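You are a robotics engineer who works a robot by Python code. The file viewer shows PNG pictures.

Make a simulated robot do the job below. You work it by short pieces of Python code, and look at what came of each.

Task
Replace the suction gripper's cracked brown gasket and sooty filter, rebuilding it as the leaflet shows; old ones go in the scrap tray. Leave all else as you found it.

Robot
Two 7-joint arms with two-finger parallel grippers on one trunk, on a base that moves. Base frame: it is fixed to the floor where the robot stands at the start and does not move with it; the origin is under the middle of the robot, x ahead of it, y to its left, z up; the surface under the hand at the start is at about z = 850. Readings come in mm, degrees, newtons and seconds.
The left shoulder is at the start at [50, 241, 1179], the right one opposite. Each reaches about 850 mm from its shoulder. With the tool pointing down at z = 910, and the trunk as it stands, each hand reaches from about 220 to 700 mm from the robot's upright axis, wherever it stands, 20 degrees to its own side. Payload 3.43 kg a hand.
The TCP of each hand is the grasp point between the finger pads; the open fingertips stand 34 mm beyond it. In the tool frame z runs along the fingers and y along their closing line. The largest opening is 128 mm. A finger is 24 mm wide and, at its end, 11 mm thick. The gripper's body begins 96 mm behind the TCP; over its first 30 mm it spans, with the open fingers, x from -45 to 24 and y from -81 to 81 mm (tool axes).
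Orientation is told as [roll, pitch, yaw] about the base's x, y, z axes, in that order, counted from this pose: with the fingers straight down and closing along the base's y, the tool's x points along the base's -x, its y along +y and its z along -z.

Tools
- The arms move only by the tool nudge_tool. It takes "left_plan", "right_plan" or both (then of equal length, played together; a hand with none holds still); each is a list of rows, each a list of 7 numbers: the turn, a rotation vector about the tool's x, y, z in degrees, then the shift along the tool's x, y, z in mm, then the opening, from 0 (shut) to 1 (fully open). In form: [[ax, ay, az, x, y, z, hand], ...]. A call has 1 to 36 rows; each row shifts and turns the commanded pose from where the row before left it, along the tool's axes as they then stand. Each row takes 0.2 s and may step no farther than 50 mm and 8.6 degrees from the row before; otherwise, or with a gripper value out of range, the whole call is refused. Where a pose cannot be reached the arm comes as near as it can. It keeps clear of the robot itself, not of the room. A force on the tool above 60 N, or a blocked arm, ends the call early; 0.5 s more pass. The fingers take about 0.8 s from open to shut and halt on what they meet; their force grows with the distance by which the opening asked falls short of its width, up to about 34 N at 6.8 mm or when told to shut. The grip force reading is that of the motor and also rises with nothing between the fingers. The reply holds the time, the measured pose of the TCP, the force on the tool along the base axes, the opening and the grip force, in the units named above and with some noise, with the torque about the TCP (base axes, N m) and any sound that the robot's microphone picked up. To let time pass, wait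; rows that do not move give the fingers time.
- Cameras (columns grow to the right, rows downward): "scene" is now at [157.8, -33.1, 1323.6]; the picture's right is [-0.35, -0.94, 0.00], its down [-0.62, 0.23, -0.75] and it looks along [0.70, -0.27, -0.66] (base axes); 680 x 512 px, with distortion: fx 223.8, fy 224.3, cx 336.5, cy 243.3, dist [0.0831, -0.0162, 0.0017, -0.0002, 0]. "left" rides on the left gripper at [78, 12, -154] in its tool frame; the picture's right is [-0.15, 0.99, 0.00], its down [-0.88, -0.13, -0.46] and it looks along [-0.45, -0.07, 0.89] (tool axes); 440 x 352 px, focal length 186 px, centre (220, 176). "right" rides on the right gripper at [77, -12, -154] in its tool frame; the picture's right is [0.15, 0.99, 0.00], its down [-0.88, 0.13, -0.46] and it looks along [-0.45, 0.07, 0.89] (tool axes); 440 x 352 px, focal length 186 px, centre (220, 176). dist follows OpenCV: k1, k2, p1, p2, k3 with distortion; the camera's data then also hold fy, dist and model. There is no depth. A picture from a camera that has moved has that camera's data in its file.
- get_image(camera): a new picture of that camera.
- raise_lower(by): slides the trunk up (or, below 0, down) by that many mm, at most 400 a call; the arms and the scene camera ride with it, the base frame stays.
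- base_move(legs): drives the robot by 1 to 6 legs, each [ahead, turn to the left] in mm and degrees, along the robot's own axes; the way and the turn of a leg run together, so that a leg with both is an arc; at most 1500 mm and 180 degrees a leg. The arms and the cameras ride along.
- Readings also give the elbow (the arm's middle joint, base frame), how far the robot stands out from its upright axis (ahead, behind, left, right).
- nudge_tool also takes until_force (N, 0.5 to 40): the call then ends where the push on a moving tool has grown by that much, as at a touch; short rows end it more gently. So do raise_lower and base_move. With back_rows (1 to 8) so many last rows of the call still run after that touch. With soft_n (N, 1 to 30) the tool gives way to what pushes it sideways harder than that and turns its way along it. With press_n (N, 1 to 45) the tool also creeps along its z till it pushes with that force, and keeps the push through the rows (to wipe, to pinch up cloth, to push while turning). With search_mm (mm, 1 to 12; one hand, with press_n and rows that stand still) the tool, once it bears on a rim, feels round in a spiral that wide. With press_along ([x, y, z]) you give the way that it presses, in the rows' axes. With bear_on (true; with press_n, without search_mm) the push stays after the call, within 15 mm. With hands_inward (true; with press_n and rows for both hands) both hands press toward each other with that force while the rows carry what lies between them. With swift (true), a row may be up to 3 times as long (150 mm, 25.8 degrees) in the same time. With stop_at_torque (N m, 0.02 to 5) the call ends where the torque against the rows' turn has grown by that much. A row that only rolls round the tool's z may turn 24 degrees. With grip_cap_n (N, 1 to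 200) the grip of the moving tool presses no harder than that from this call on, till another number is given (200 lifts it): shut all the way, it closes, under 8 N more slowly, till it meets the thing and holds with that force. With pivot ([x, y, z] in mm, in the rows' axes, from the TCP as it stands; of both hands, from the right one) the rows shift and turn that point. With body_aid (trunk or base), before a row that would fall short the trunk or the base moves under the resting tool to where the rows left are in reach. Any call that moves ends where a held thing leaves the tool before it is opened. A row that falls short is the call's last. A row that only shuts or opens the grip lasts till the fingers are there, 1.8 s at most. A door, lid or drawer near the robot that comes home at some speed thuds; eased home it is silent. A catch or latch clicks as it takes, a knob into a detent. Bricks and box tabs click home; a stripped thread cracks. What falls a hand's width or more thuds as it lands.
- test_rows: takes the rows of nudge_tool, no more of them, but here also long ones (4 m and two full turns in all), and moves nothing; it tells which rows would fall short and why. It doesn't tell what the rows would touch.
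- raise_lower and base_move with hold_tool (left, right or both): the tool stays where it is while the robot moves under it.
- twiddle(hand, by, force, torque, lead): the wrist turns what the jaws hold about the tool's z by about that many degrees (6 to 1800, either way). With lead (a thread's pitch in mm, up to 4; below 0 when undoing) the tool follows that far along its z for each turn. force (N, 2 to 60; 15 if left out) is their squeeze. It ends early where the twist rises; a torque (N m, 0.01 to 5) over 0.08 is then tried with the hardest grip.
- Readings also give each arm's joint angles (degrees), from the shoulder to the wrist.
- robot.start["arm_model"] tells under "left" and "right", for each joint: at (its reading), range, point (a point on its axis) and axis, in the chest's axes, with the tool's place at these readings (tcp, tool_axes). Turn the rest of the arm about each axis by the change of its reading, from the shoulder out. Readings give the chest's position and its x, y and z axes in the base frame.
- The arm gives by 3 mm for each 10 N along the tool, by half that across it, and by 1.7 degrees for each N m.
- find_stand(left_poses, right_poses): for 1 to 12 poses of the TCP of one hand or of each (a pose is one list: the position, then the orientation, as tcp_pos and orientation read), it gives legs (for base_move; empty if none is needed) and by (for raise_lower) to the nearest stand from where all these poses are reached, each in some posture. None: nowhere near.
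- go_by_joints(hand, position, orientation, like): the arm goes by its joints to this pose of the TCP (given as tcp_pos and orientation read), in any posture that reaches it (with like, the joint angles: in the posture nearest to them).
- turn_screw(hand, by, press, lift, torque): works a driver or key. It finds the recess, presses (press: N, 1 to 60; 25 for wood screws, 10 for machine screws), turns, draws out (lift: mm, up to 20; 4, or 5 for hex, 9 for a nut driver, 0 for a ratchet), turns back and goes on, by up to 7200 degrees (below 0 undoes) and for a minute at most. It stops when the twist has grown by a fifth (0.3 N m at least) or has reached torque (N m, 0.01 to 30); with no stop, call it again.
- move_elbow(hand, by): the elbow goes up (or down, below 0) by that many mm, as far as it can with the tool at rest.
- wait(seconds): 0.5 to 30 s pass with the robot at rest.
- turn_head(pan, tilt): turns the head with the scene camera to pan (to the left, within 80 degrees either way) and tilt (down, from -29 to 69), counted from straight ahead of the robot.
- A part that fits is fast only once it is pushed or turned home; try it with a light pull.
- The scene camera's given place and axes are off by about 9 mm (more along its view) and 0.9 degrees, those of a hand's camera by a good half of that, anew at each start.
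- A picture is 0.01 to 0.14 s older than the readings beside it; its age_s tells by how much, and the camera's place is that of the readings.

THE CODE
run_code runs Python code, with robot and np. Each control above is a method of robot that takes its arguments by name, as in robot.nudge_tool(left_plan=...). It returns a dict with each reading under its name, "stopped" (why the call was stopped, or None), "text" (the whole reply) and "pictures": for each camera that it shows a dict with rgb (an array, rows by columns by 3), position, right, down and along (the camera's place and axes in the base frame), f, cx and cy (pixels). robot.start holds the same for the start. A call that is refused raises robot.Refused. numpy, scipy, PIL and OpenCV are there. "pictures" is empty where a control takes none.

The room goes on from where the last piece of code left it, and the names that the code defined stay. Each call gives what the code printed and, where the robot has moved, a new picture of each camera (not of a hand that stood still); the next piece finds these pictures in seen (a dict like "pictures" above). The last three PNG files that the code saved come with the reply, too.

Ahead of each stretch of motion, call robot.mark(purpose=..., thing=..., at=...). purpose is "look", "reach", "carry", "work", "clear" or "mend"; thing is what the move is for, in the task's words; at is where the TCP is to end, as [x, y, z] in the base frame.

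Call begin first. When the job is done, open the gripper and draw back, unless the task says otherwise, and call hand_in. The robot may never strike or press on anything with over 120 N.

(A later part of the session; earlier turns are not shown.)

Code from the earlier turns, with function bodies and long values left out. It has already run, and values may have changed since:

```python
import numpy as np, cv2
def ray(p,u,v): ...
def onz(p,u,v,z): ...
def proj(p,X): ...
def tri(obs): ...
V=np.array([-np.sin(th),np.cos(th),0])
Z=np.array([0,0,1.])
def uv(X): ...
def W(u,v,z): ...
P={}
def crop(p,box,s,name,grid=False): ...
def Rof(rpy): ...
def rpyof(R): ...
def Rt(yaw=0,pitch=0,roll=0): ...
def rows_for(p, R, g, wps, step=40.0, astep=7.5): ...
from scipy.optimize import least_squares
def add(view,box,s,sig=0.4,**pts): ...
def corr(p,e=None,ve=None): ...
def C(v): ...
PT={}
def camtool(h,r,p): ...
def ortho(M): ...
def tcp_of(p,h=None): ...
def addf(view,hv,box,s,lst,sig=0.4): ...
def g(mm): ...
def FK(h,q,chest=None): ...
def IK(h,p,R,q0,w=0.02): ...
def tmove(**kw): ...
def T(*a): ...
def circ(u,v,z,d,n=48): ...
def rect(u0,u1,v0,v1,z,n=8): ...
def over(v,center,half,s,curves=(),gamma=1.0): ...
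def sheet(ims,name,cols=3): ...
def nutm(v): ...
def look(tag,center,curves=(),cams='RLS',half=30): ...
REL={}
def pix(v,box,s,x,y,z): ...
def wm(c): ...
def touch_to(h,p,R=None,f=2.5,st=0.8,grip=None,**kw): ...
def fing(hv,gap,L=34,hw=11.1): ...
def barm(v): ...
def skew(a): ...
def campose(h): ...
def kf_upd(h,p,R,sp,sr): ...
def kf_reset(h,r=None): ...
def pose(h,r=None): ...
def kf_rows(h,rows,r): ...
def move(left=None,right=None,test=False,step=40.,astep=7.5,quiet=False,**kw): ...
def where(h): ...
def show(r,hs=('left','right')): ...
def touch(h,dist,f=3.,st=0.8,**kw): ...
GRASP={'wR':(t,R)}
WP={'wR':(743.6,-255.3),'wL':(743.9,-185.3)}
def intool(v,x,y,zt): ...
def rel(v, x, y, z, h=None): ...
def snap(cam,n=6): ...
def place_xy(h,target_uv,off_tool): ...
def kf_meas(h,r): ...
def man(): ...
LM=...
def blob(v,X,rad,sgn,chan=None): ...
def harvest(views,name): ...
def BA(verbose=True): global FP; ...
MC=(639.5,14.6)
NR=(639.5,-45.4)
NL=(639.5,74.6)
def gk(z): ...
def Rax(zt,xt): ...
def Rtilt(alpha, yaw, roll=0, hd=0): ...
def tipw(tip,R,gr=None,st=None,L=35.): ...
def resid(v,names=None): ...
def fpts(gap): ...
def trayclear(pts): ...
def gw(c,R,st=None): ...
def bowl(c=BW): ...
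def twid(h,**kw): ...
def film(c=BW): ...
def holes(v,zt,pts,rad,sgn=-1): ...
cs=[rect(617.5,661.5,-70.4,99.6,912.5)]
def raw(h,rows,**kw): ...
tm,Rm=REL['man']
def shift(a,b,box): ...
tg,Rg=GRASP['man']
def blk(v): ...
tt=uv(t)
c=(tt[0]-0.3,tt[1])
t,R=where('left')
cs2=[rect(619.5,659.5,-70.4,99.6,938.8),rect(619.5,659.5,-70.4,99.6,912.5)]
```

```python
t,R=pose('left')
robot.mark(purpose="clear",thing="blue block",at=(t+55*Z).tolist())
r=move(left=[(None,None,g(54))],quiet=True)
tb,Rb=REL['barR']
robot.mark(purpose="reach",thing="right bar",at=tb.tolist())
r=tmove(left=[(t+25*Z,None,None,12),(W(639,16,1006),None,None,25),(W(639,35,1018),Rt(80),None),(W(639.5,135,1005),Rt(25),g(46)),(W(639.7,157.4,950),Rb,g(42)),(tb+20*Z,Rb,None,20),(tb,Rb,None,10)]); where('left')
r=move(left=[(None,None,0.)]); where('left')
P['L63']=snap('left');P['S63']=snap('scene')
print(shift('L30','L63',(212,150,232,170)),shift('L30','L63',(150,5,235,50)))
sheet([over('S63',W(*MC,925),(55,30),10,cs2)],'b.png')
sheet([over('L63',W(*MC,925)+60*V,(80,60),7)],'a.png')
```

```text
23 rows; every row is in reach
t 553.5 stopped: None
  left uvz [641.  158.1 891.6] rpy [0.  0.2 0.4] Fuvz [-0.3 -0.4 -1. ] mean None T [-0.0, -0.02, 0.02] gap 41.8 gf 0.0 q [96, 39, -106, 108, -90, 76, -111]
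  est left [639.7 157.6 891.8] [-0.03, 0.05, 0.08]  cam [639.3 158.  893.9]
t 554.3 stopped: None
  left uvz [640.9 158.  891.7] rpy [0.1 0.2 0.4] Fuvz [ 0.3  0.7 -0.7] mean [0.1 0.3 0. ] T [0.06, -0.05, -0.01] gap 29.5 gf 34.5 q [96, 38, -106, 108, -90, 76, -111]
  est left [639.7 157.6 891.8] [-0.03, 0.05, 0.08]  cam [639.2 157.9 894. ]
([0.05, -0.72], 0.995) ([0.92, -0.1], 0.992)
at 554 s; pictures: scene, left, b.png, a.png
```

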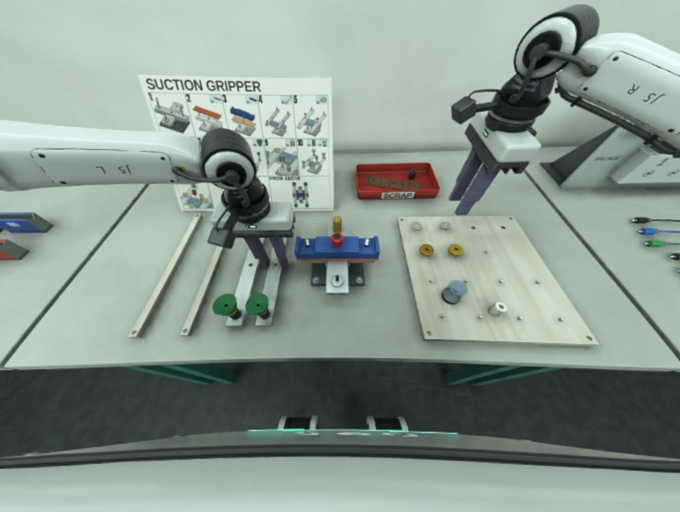

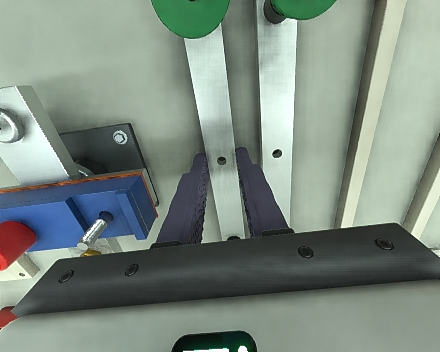

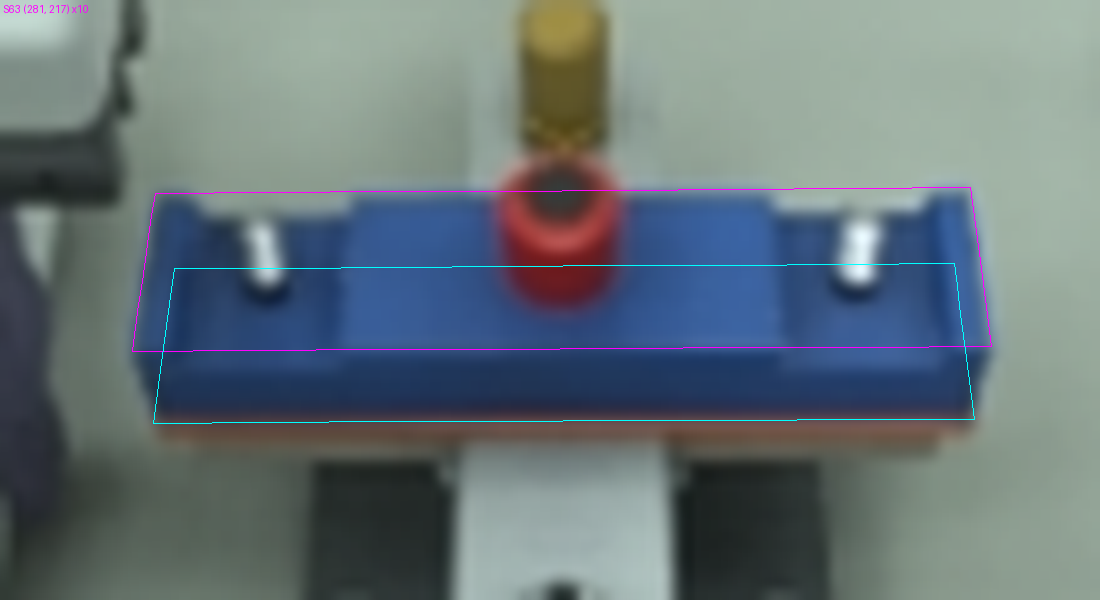

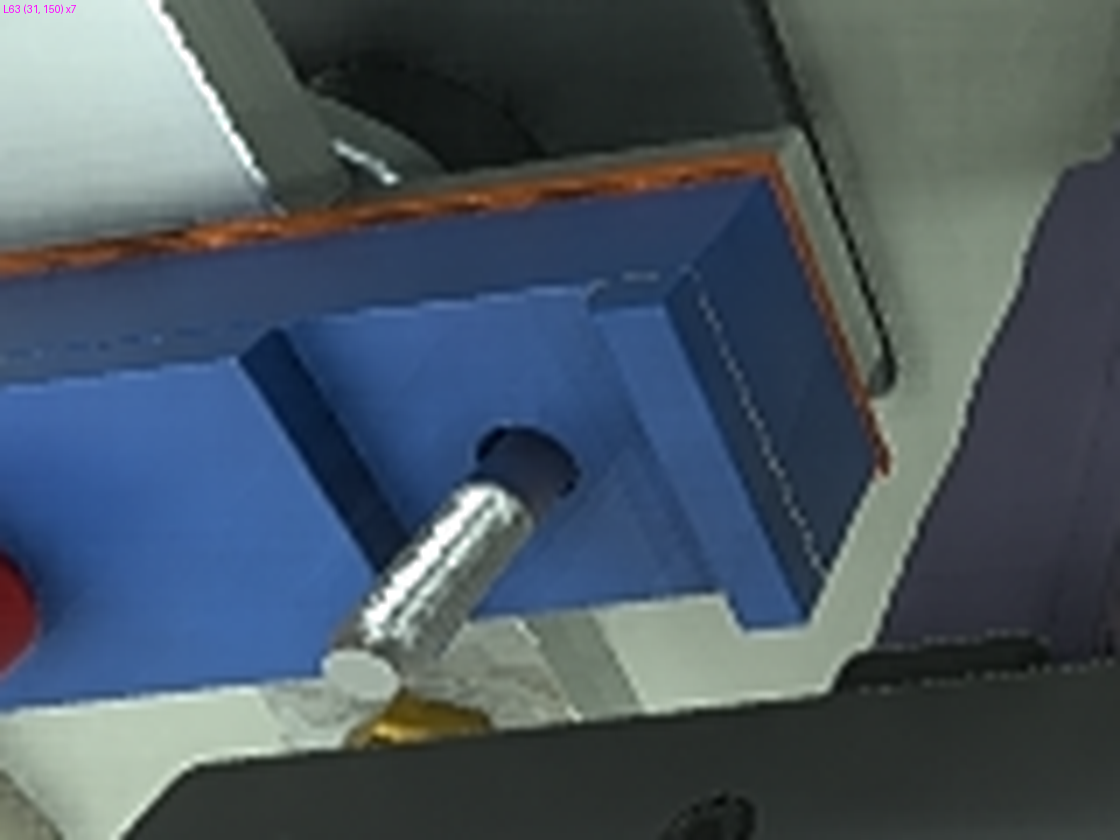

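```python
print('hole now',holes('L63',33,(0,),4.5),'before',holes('L30',32,(0,),4.5))
t,R=pose('left'); tg,Rg=GRASP['barR']; c=uv(tg)[:2]+[0.2,0]
robot.mark(purpose="carry",thing="right bar",at=tg.tolist())
r=move(left=[(t+14*Z,None,None,4)]); assert r['left_force'][2]<-1 and r['left_finger_gap']>28
r=tmove(left=[(W(639.7,157,950),None,None,18),(W(639.7,152,1000),None,None,20),(W(c[0],120,1022),Rg,None,20),(W(c[0],c[1]+12,1023),Rg,None,22),(W(c[0],c[1]+1,1018),Rg,None,12),(W(*c,1007),Rg,None,6)]); t,R=where('left')
P['L64']=snap('left',10);P['S64']=snap('scene',10)
def barh(v,c,zt=33):
    z=uv(tcp_of(P[v])[0])[2]; return [circ(*c,958.7,6),circ(*c,z-zt,9),rect(504.5,774.5,c[1]-15,c[1]+15,z-zt)]
resid('L64')
print(holes('L64',33,(0,),4.5))
sheet([over('L64',W(*NR,970),24,10),over('L64',W(*NR,970),24,10,barh('L64',NR)),over('S64',W(*NR,965),20,12,barh('S64' and 'L64',NR))],'a.png')
```

```text
hole now [array([ 0.2, -0.2, 33. ])] before [array([ 0.2, -0.1, 32. ])]
t 555.5 stopped: None
  left uvz [639.5 158.3 904.6] rpy [0.  0.2 0.4] Fuvz [ 0.8  0.5 -3.2] mean None T [0.01, 0.0, -0.01] gap 29.5 gf 34.6 q [97, 39, -105, 109, -88, 78, -111]
19 rows; every row is in reach
t 559.8 stopped: None
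  left uvz [ 640.7  -44.8 1005.9] rpy [ 0.1 -0.2 -0.1] Fuvz [ 0.1 -0.2 -3.1] mean None T [0.02, -0.03, -0.01] gap 29.5 gf 34.1 q [105, 4, -97, 84, -75, 86, -101]
  est left [ 639.9  -45.4 1006.8] [0.02, -0.03, -0.01]  cam [ 639.2  -45.5 1006.9]
  L64 sFL [-1.28, -0.18]
  L64 sBR [-0.28, 0.26]
  L64 h1 [-0.28, 0.43]
  L64 h2 [-0.27, 0.27]
  L64 kFL [-0.51, -0.11]
  L64 fil [-1.14, 1.1]
  L64 red [-0.62, -0.28]
[array([ 0.2, -0.1, 33. ])]
at 560 s; pictures: scene, left, a.png
```

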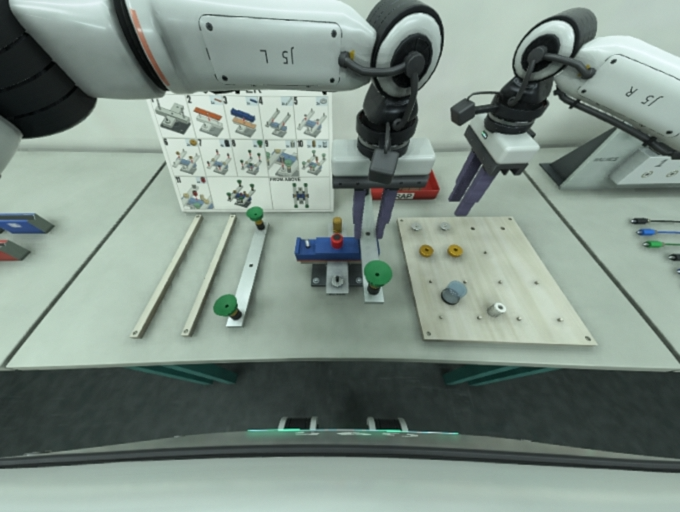

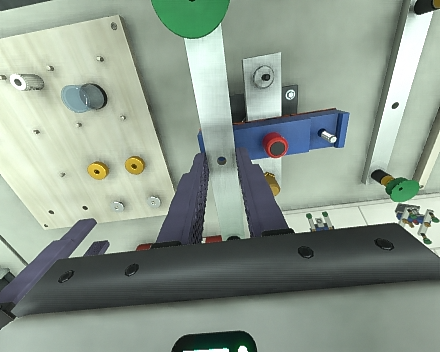

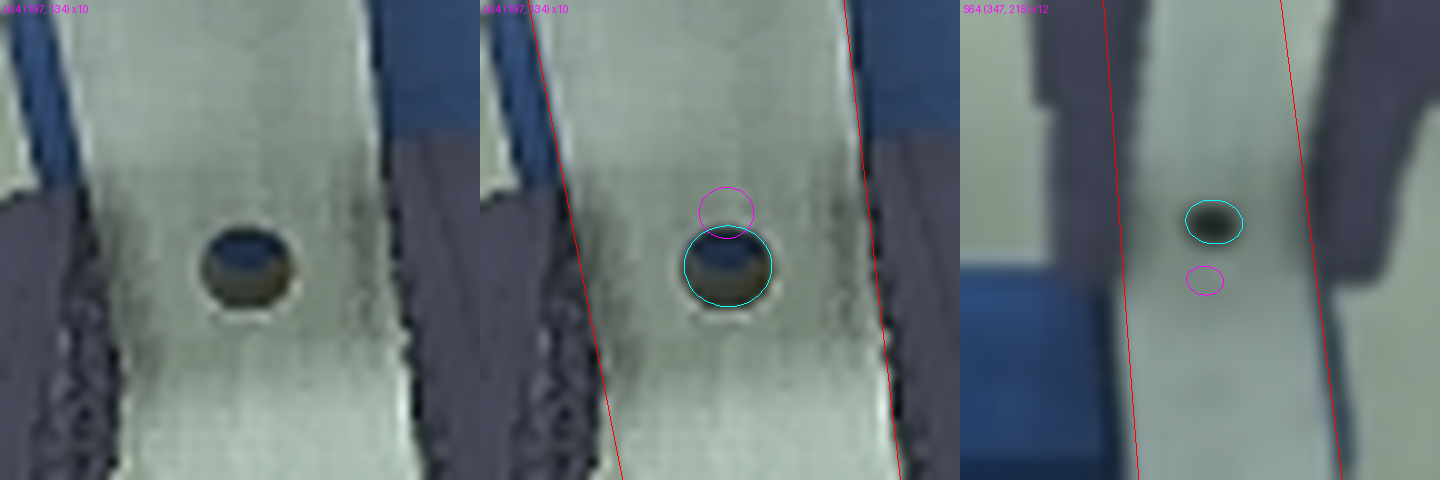

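```python
def locate(v,extra=(),skip=(),only=None):
    ob=[]
    for n,(rad,sgn) in LM.items():
        if n in skip or (only and n not in only) or n in ('gL','gM','gR'): continue
        b=blob(v,PT[n],rad,sgn,0 if n=='red' else None)
        if b: ob.append((n,PT[n],b[0]))
    ob+=list(extra)
    def f(e):
        c=corr(P[v],ve=e); return np.concatenate([(proj(c,X)-q)/0.35 for n,X,q in ob]+[e/np.array([.8,.8,.8,.08,.08,.08])])
    s=least_squares(f,np.zeros(6),loss='soft_l1',f_scale=1.5); e=s.x
    print('  locate',v,np.round(e,2).tolist(),[(n,np.round(q-proj(corr(P[v],ve=e),X),1).tolist()) for n,X,q in ob])
    q=corr(P[v],e=np.zeros(6),ve=e); return tcp_of(q,P[v]['cam']),e
PT['red']=W(*(uv(PT['red'])+[0,0,0]))
(tt_,RR),e=locate('L64',skip=('red',))
hw=uv(tt_+RR@np.array([0.2,-0.1,33])); print('true hand',uv(tt_),'hole',hw)
STUD={'R':np.array([639.6,-45.3]),'L':np.array([639.6,74.6])}
d=STUD['R']-hw[:2]; print('corr',d)
(t29,R29),_=locate('L29',skip=('fil',)); print('at removal',uv(t29+R29@np.array([0.2,-0.1,32])))
```

```text
locate L64 [0.79, -0.39, 0.32, -0.04, -0.01, 0.1] [('sFL', [-0.2, -0.3]), ('sBR', [0.0, -0.1]), ('h1', [0.1, 0.1]), ('h2', [0.1, -0.1]), ('kFL', [0.0, 0.0]), ('fil', [-0.1, 0.7])]
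true hand [ 639.9  -44.6 1006.4] hole [639.8 -44.7 973.4]
corr [-0.2 -0.6]
  locate L29 [0.47, -0.33, -0.2, -0.01, -0.01, -0.01] [('sFL', [-0.1, -0.1]), ('sBR', [0.0, -0.1]), ('h1', [-0.1, -0.0]), ('h2', [0.2, 0.1]), ('kFL', [-0.1, 0.1]), ('kBR', [-0.1, 0.1]), ('red', [0.0, 0.0])]
at removal [639.4 -45.  944. ]
at 560 s; pictures: none, as the robot has not moved
```

```python
t,R=pose('left'); tt=uv(t); c=(tt[0]-0.3,tt[1]-0.5)
r=move(left=[(W(*c,1004),None,None,1.5),(W(*c,997),None,None,1.2),(W(*c,981),None,None,2.3),(W(*c,972.5),None,None,0.85)],until_force=5.5); t,R=where('left')
P['L65']=snap('left');P['S65']=snap('scene')
bm=[rect(504.5,774.5,NR[1]-15,NR[1]+15,944)]
sheet([over('L65',W(*NR,945),24,10),over('L29',W(*NR,945),24,10)],'a.png')
sheet([over('S65',W(620,NR[1],945),(30,70),7,bm),over('S25',W(620,NR[1],945),(30,70),7,bm)],'b.png')
```

```text
t 564.9 stopped: stopped in row 23 (left hand): the force on the tool changed by as much as was asked; the commanded pose now lies on the row's line, as far along as the tool got
  left uvz [639.7 -45.9 976.3] rpy [ 0.1 -0.1 -0.1] Fuvz [-0.3 -0.8 -1.5] mean None T [-0.01, 0.05, 0.01] gap 29.4 gf 33.8 q [102, 4, -99, 85, -77, 83, -100]
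  est left [639.5 -46.2 977.7] [0.03, -0.04, -0.04]  cam [639.  -47.4 978.7]
at 565 s; pictures: scene, left, a.png, b.png
```

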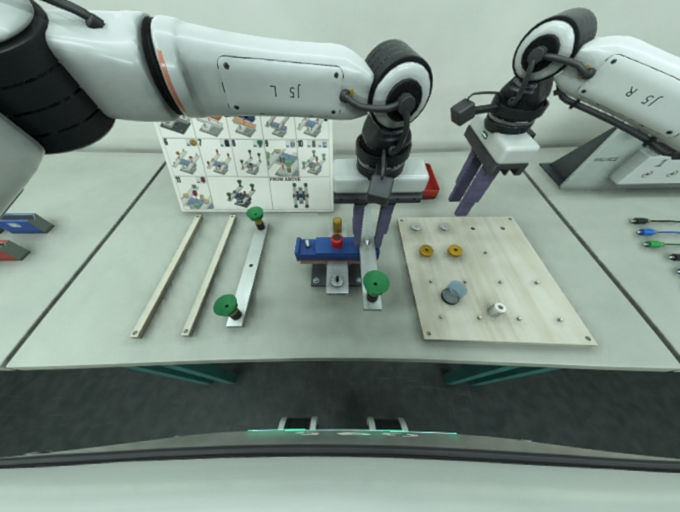

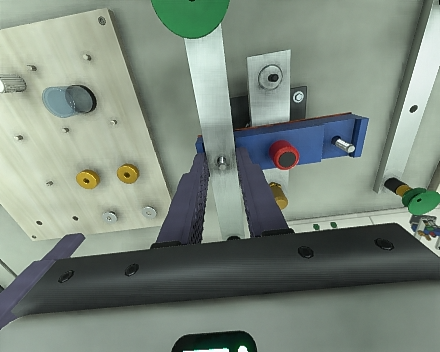

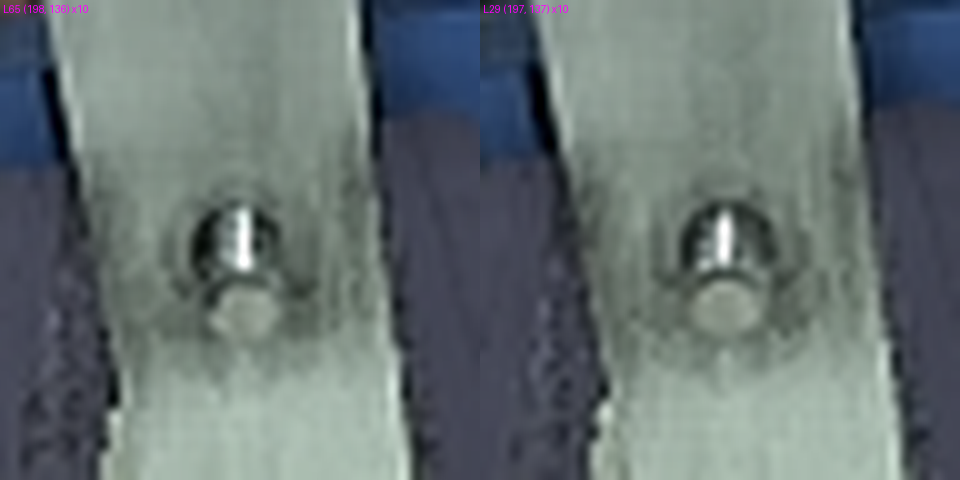

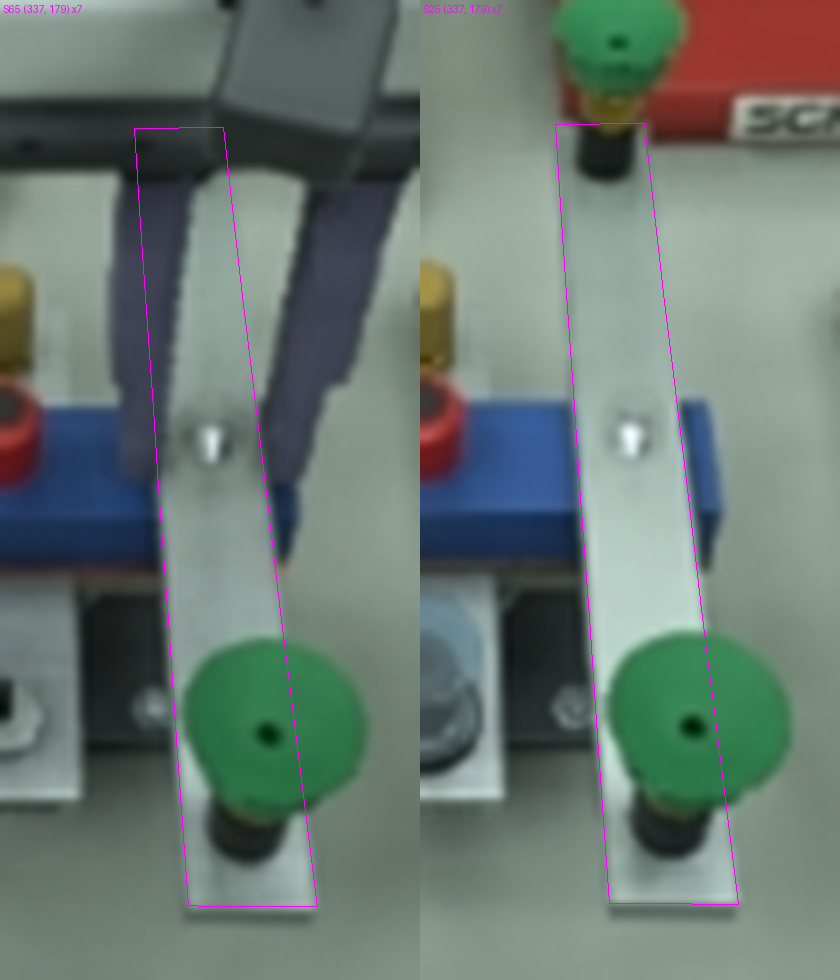

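```python
t,R=pose('left')
robot.mark(purpose="clear",thing="right bar",at=(t+40*Z).tolist())
r=move(left=[(None,None,g(42))],quiet=True)
tb,Rb=REL['barL']; tb=tb-0.7*Z
robot.mark(purpose="reach",thing="left bar",at=tb.tolist())
r=tmove(left=[(t+28*Z,None,None,14),(W(639.5,-30,1022),None,None,25),(W(640,120,1020),Rb,None),(W(640.5,205,975),Rb,None),(tb+35*Z,Rb,None),(tb,Rb,None,12)]); where('left')
r=move(left=[(None,None,0.)]); where('left')
P['L66']=snap('left');P['S66']=snap('scene')
print(shift('L26','L66',(212,150,232,170)),shift('L26','L66',(150,5,235,50)))
print('hole now',holes('L66',32,(0,),4.5),'before',holes('L26',32,(0,),4.5))
sheet([over('S66',W(620,NR[1],945),(30,70),7,bm),over('S25',W(620,NR[1],945),(30,70),7,bm)],'b.png')
```

```text
15 rows; every row is in reach
t 569.0 stopped: None
  left uvz [639.  214.8 890.7] rpy [ 0.1  0.  -0.1] Fuvz [ 0.4 -0.1 -0.1] mean None T [-0.03, -0.04, 0.0] gap 41.4 gf 0.0 q [96, 48, -107, 110, -91, 77, -118]
  est left [640.1 214.7 890.7] [0.03, -0.02, -0.03]  cam [638.9 213.6 890.8]
t 570.0 stopped: None
  left uvz [638.9 214.7 890.7] rpy [0.2 0.  0. ] Fuvz [0.6 0.2 0.8] mean [ 0.  -0.1  0.3] T [0.01, -0.07, 0.01] gap 29.5 gf 34.5 q [96, 48, -107, 110, -91, 77, -118]
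  est left [640.1 214.7 890.7] [0.03, -0.02, -0.03]  cam [638. 213. 891.]
([0.26, 1.2], 0.932) ([0.17, 3.04], 0.989)
hole now [array([-0.6, -0.1, 32. ])] before [array([ 0.8, -0.2, 32. ])]
at 570 s; pictures: scene, left, b.png
```

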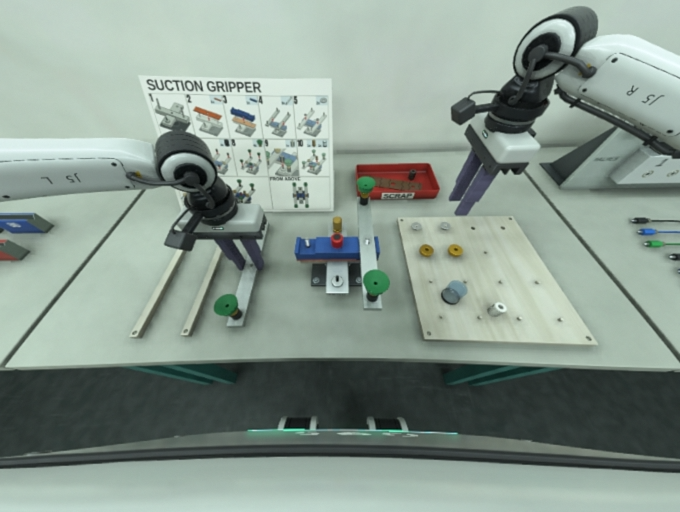

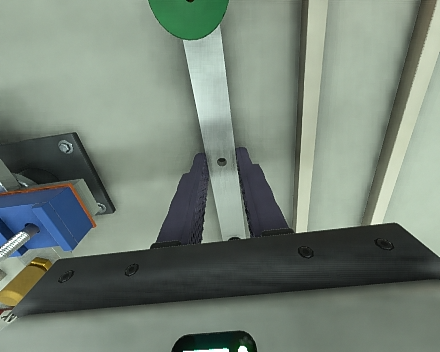

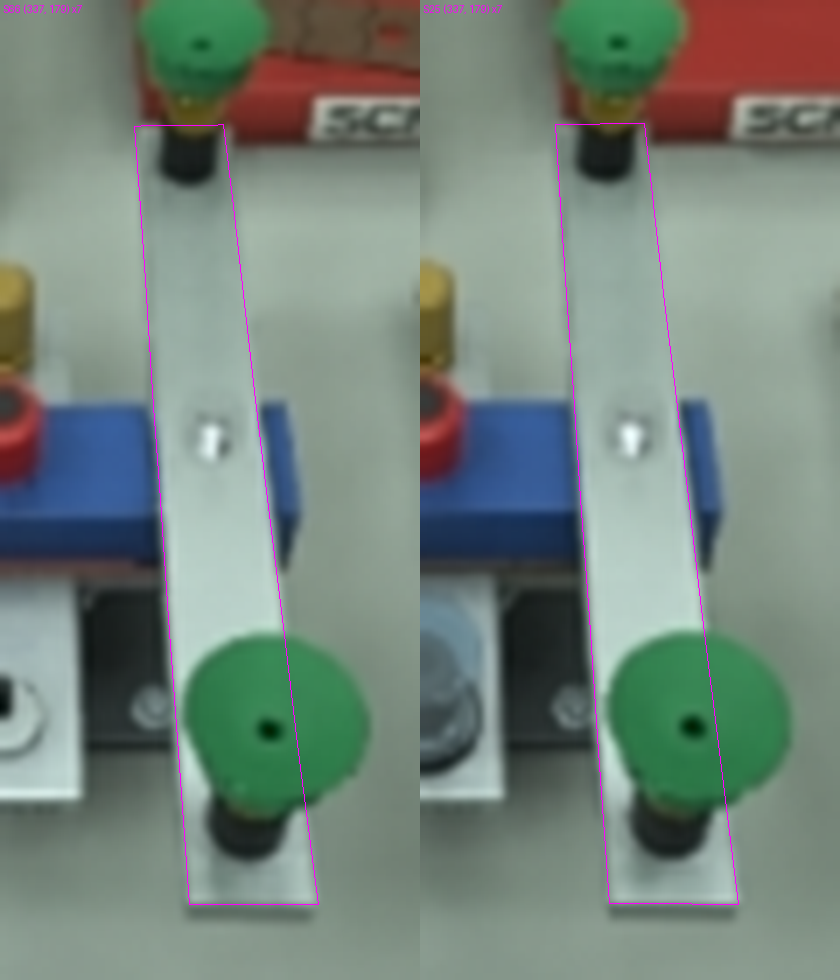

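```python
t,R=pose('left'); Rg=Rt(0); c=(639.0,74.5)
robot.mark(purpose="carry",thing="left bar",at=W(*c,976).tolist())
r=move(left=[(t+14*Z,None,None,4)],quiet=True); assert r['left_force'][2]<-1 and r['left_finger_gap']>28
r=tmove(left=[(W(640,210,950),None,None,18),(W(639.5,170,1005),Rg,None,22),(W(c[0],c[1]+14,1020),Rg,None,22),(W(c[0],c[1]+1,1016),Rg,None,12),(W(*c,1006),Rg,None,6)]); t,R=where('left')
P['L67']=snap('left',10);P['S67']=snap('scene',10)
PT['red']=PT['red']
(tt_,RR),e=locate('L67',skip=('red',))
h=holes('L67',32,(0,),4.5)[0]; hw=uv(tt_+RR@h); print('true hand',uv(tt_),'hole',h,hw); d=STUD['L']-hw[:2]; print('corr',d)
(t24,R24),_=locate('L24',skip=('fil',)); print('at removal',uv(t24+R24@np.array([0.8,-0.2,32])))
sheet([over('L67',W(*NL,970),24,10),over('L67',W(*NL,970),24,10,barh('L67',NL,32)),over('S67',W(*NL,965),20,12,barh('L67',NL,32))],'a.png')
```

```text
15 rows; every row is in reach
t 574.5 stopped: None
  left uvz [ 640.9   74.6 1005.9] rpy [-0.2  0.   0.1] Fuvz [-0.1 -0.6 -2.6] mean None T [-0.01, 0.01, -0.03] gap 29.5 gf 34.4 q [105, 26, -97, 101, -77, 87, -105]
  est left [ 639.3   74.6 1006.3] [-0.04, 0.0, 0.01]  cam [ 639.8   75.  1007.5]
  locate L67 [0.27, 1.02, -0.61, 0.0, -0.04, -0.08] [('sFL', [0.5, 0.2]), ('sBL', [-0.4, -0.1]), ('h1', [-0.1, -0.3]), ('kFR', [-0.5, -0.1]), ('bBL', [0.1, -0.0]), ('bBR', [0.1, -0.0])]
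true hand [ 639.9   74.7 1007.3] hole [-0.5  0.1 32. ] [640.4  74.7 975.3]
corr [-0.8 -0.1]
  locate L24 [0.04, -0.73, 0.38, 0.0, -0.06, 0.04] [('sBL', [-0.2, -0.0]), ('h1', [0.2, -0.0]), ('kFR', [-0.3, 0.1]), ('bBL', [0.1, -0.1]), ('bBR', [0.1, -0.0]), ('red', [0.0, 0.2])]
at removal [639.1  73.4 952. ]
at 575 s; pictures: scene, left, a.png
```

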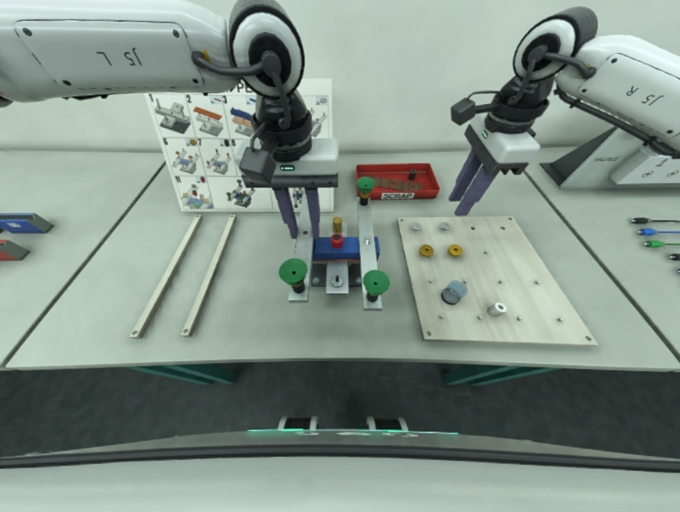

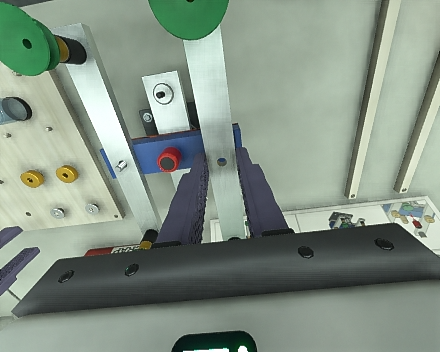

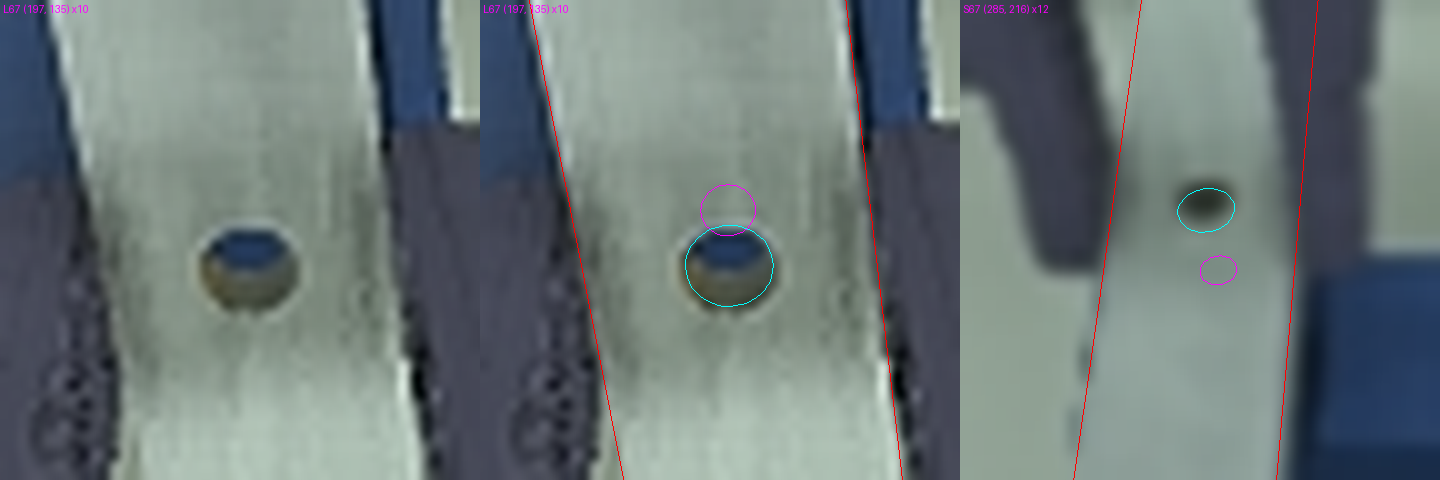

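```python
t,R=pose('left'); tt=uv(t); c=(tt[0]-0.9,tt[1]-0.4)
r=move(left=[(W(*c,1003),None,None,1.5),(W(*c,996),None,None,1.2),(W(*c,980),None,None,2.3),(W(*c,971.5),None,None,0.85)],until_force=5.5); t,R=where('left')
P['L68']=snap('left');P['S68']=snap('scene')
bm=[rect(504.5,774.5,NL[1]-15,NL[1]+15,944)]
sheet([over('L68',W(*NL,945),24,10),over('L65',W(*NR,945),24,10)],'a.png')
sheet([over('S68',W(620,NL[1],945),(30,70),7,bm),over('S22',W(620,NL[1],945),(30,70),7,bm)],'b.png')
```

```text
t 580.2 stopped: stopped in row 26 (left hand): the force on the tool changed by as much as was asked; the commanded pose now lies on the row's line, as far along as the tool got
  left uvz [638.7  74.9 974.8] rpy [-0.2  0.   0.1] Fuvz [ 0.6  0.8 -1.9] mean None T [0.03, -0.04, -0.03] gap 29.5 gf 33.3 q [102, 26, -99, 103, -80, 84, -104]
  est left [638.4  74.5 976.1] [-0.07, 0.01, 0.02]  cam [638.1  75.  977. ]
at 580 s; pictures: scene, left, a.png, b.png
```

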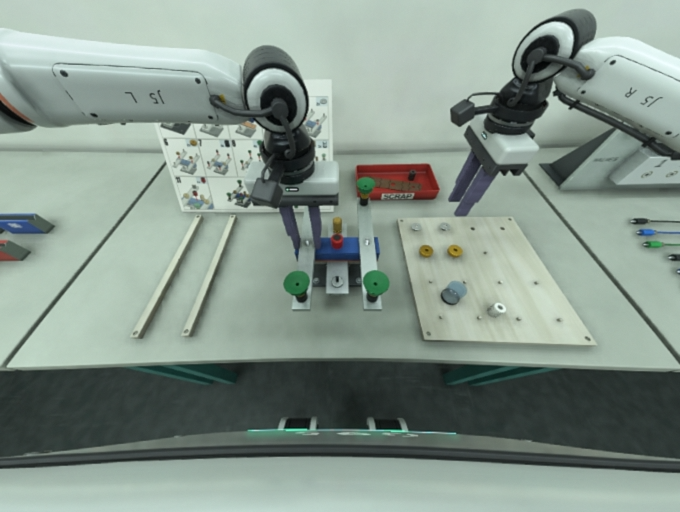

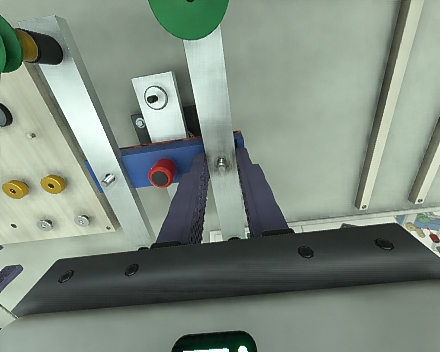

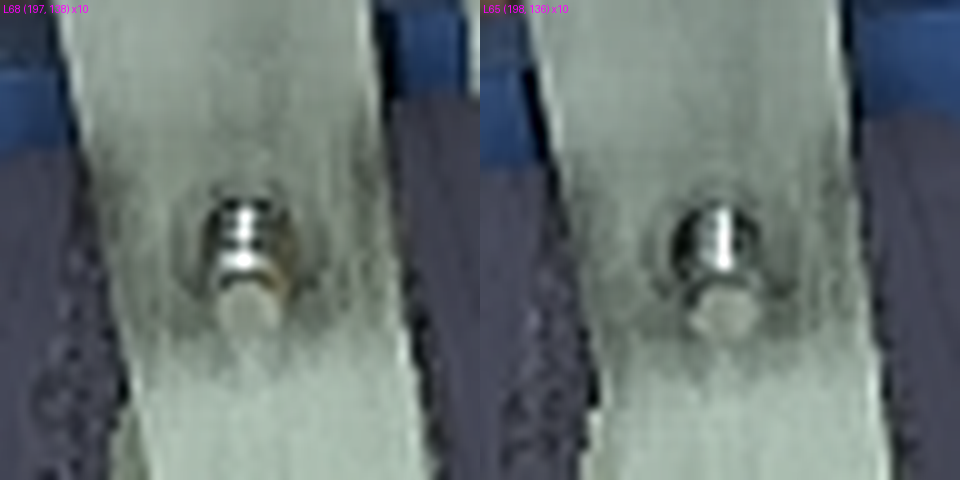

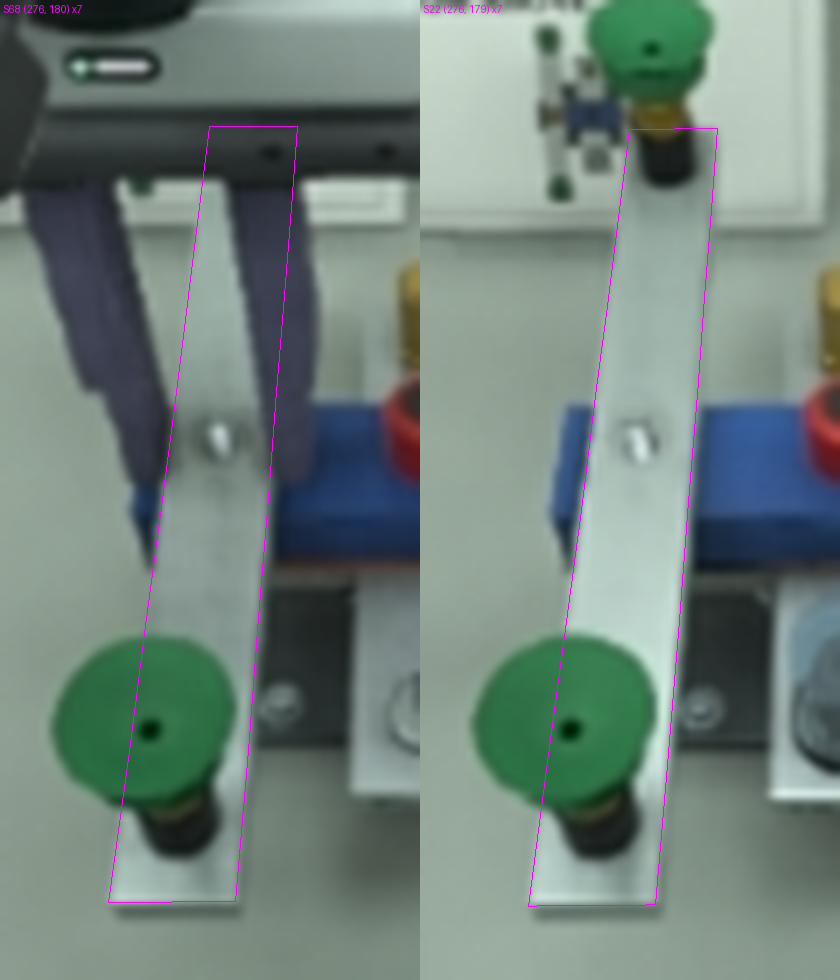

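```python
t,R=pose('left')
robot.mark(purpose="clear",thing="left bar",at=W(640,300,1030).tolist())
r=move(left=[(None,None,g(42))],quiet=True)
tw,Rw=REL['wL']
robot.mark(purpose="reach",thing="left washer",at=tw.tolist())
r=tmove(left=[(t+28*Z,None,None,14),(W(640,100,1025),None,None,25),(W(640,300,1030),Rtilt(-20,0),g(60))],
        right=[(W(744.5,-192,950),Rw,g(34),25),(tw+20*Z,Rw,None,15),(tw+6*Z,Rw,None,7)]); where('right')
P['R69']=snap('right');P['L69']=snap('left');P['S69']=snap('scene')
t,R=pose('right'); tt=uv(t)
sheet([over('R69',W(*WP['wL'],872),20,12),over('R69',W(*WP['wL'],872),20,12,[circ(tt[0],tt[1],871.6,24)])],'a.png')
sheet([over('L69',W(*MC,940),(90,120),4)],'b.png')
```

```text
10 rows; every row is in reach
t 583.5 stopped: None
  left uvz [ 638.4  303.4 1028.6] rpy [-20.1   0.1  -0.1] Fuvz [ 0.2 -0.6  0.2] mean None T [-0.01, -0.01, -0.05] gap 59.2 gf 0.1 q [100, 71, -90, 104, -68, 87, -146]
  right uvz [ 744.4 -185.8  914.1] rpy [ -0.2   0.  -89.9] Fuvz [ 0.3 -0.9  1. ] mean None T [0.01, 0.0, -0.01] gap 33.8 gf 0.0 q [78, 34, -78, 82, -100, 94, -43]
  est right [ 744.6 -185.7  913.8] [-0.05, 0.01, -89.94]  cam [ 744.4 -185.8  913.5]
at 583 s; pictures: scene, right, left, a.png, b.png
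```

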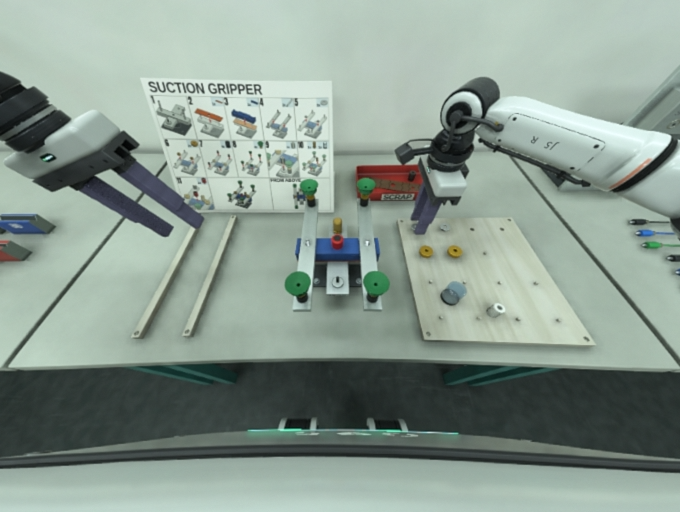

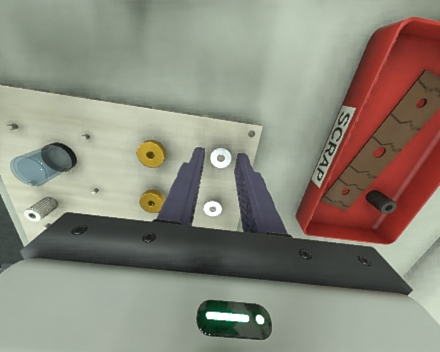

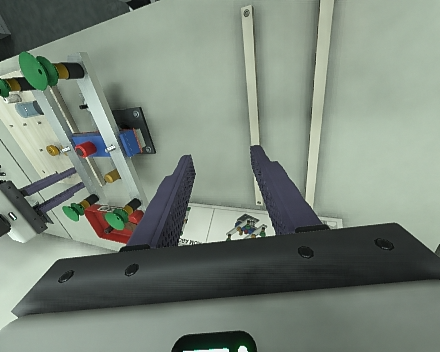

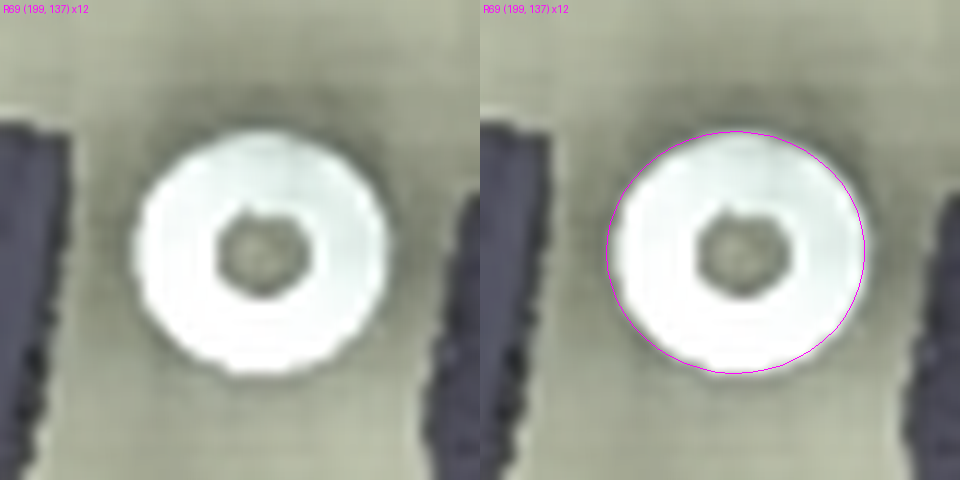

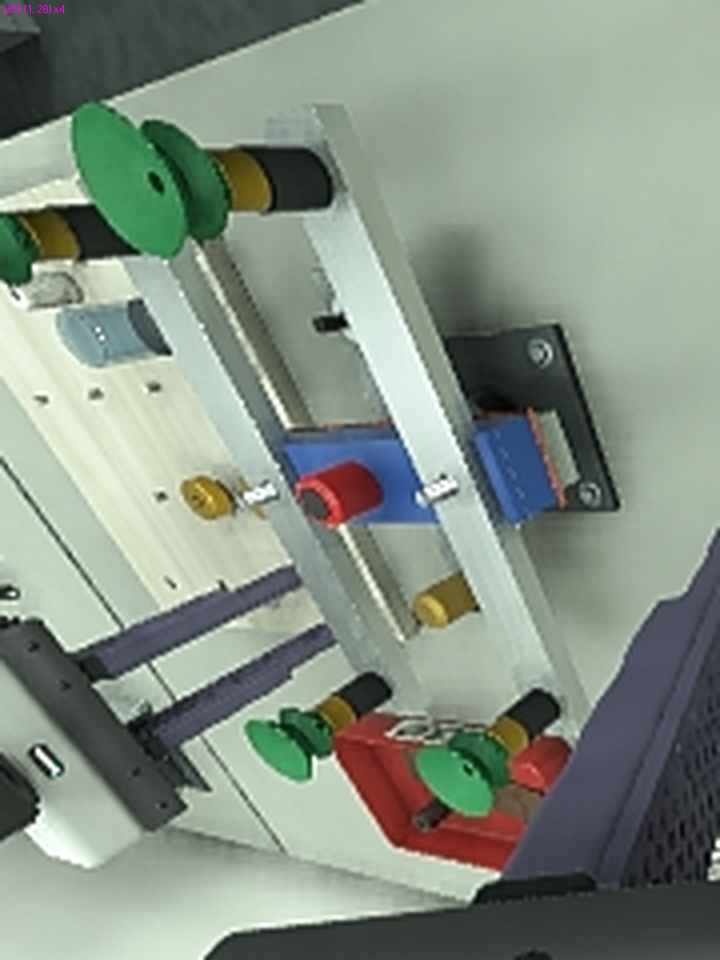

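```python
a=pix('R69',(199,137),12,263,254,871.6); print(a)
r=move(right=[(W(a[0],a[1],906.7),Rt(-90),g(32),3.6)],quiet=True)
r=move(right=[(None,None,g(12))]); t,R=where('right')
assert 19<r['right_finger_gap']<25
robot.mark(purpose="carry",thing="left washer",at=W(*NL,981).tolist())
r=tmove(right=[(t+10*Z,None,None,5),(W(725,-180,960),None,None,30),(W(660,-130,1025),None,None),(W(640,-40,1042),None,None),(W(639.6,62,1042),None,None),(W(639.6,74.6,1036),Rt(-90),None,10)]); t,R=where('right')
P['R70']=snap('right',10);P['L70']=snap('left')
z=uv(t)[2]
cs=[circ(*NL,958.7,6),circ(*NL,z-34.7,24),circ(*NL,z-34.7,8.5),circ(*NL,944,9)]
sheet([over('R70',W(*NL,980),24,14,gamma=1.5),over('R70',W(*NL,980),24,14,cs,gamma=1.5)],'a.png')
```

```text
[ 745.2 -185.5  871.6]
t 585.0 stopped: None
  right uvz [ 744.2 -184.9  905.4] rpy [ -0.2  -0.1 -89.9] Fuvz [0.5 0.8 0.1] mean [-0.3 -0.2 -0.2] T [-0.04, 0.01, 0.04] gap 22.6 gf 33.9 q [78, 34, -79, 82, -101, 93, -43]
  est right [ 745.  -185.3  906.4] [-0.03, -0.01, -89.98]  cam [ 744.1 -184.8  905.8]
15 rows; every row is in reach
t 588.5 stopped: None
  right uvz [ 636.8   73.2 1037.6] rpy [ -0.1  -0.1 -89.9] Fuvz [ 0.1  0.3 -0.8] mean None T [-0.01, 0.04, 0.03] gap 22.6 gf 33.9 q [99, 0, -84, 80, -82, 97, -10]
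  est right [ 639.1   74.3 1036.5] [-0.02, 0.02, -89.95]  cam [ 638.5   73.7 1037.5]
at 588 s; pictures: scene, right, a.png
```

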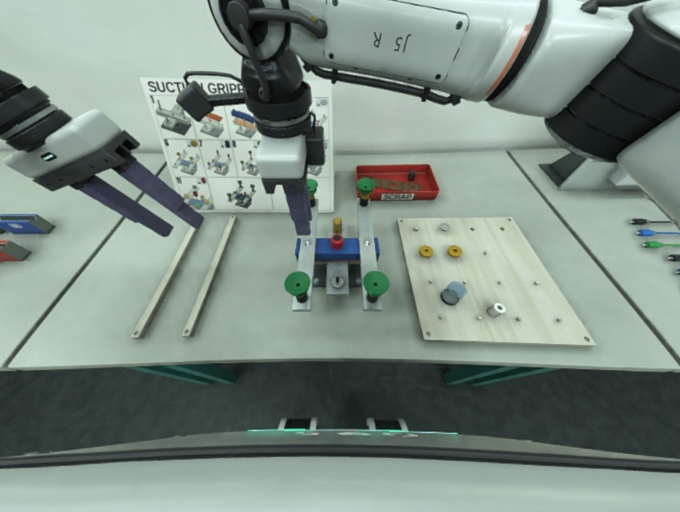

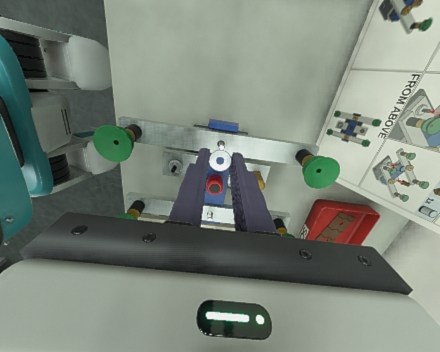

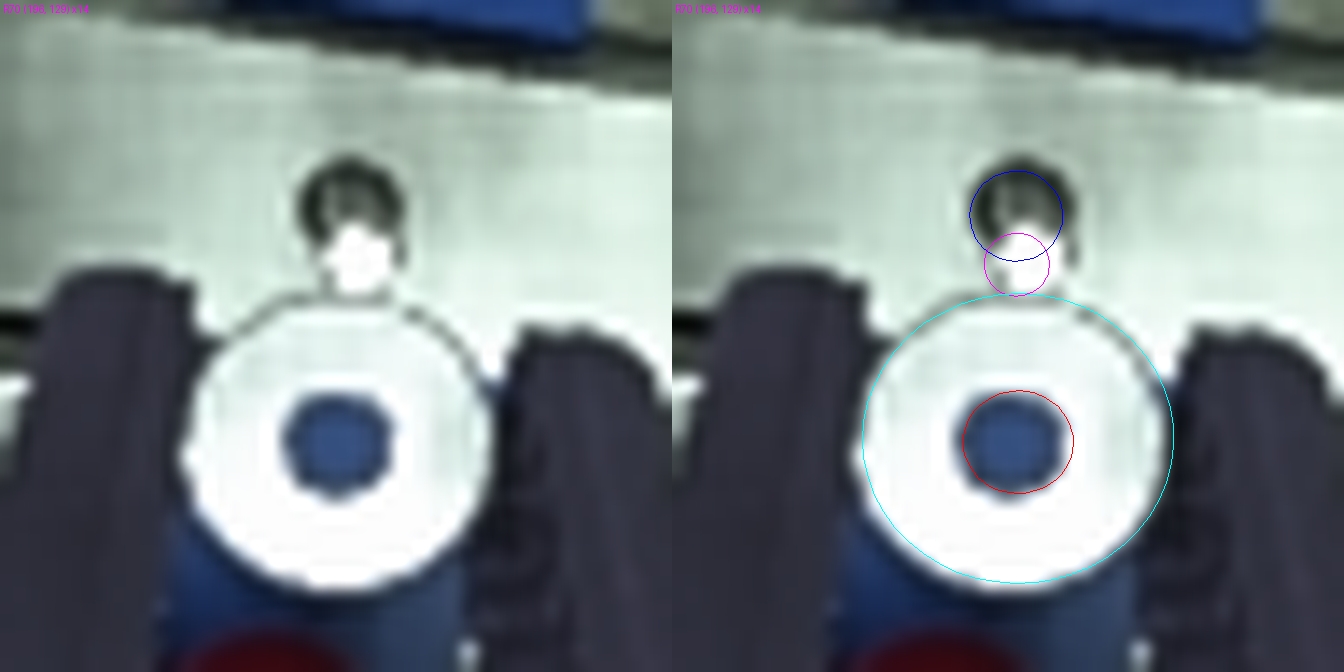

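```python
s=pix('R70',(195,129),14,358,260,958.7); w=pix('R70',(195,129),14,337,444,z-34.2); print(s,w,s-w)
t,R=pose('right'); c=uv(t)[:2]+(s-w)[:2]
r=move(right=[(W(*c,1001),None,None,12)],quiet=True)
r=move(right=[(W(*c,992),None,None,1.0),(W(*c,984),None,None,1.4),(W(*c,977),None,None,0.8)],until_force=3); t,R=where('right')
P['R71']=snap('right');P['L71']=snap('left')
sheet([over('R71',W(*NL,948),20,12),over('L71',W(*NL,948),20,12)],'a.png')
```

```text
[639.4  75.  958.7] [ 637.7   74.4 1002.3] [  1.7   0.6 -43.6]
t 592.5 stopped: stopped in row 12 (right hand): the force on the tool changed by as much as was asked; the commanded pose now lies on the row's line, as far along as the tool got
  right uvz [640.8  75.2 992.8] rpy [ -0.2  -0.1 -89.9] Fuvz [-0.3  0.2 -0.2] mean None T [0.01, -0.02, 0.0] gap 22.6 gf 34.2 q [95, 0, -87, 80, -86, 93, -10]
  est right [640.7  74.8 993.3] [-0.06, 0.0, -89.92]  cam [640.6  74.4 993.7]
at 593 s; pictures: scene, right, a.png
```

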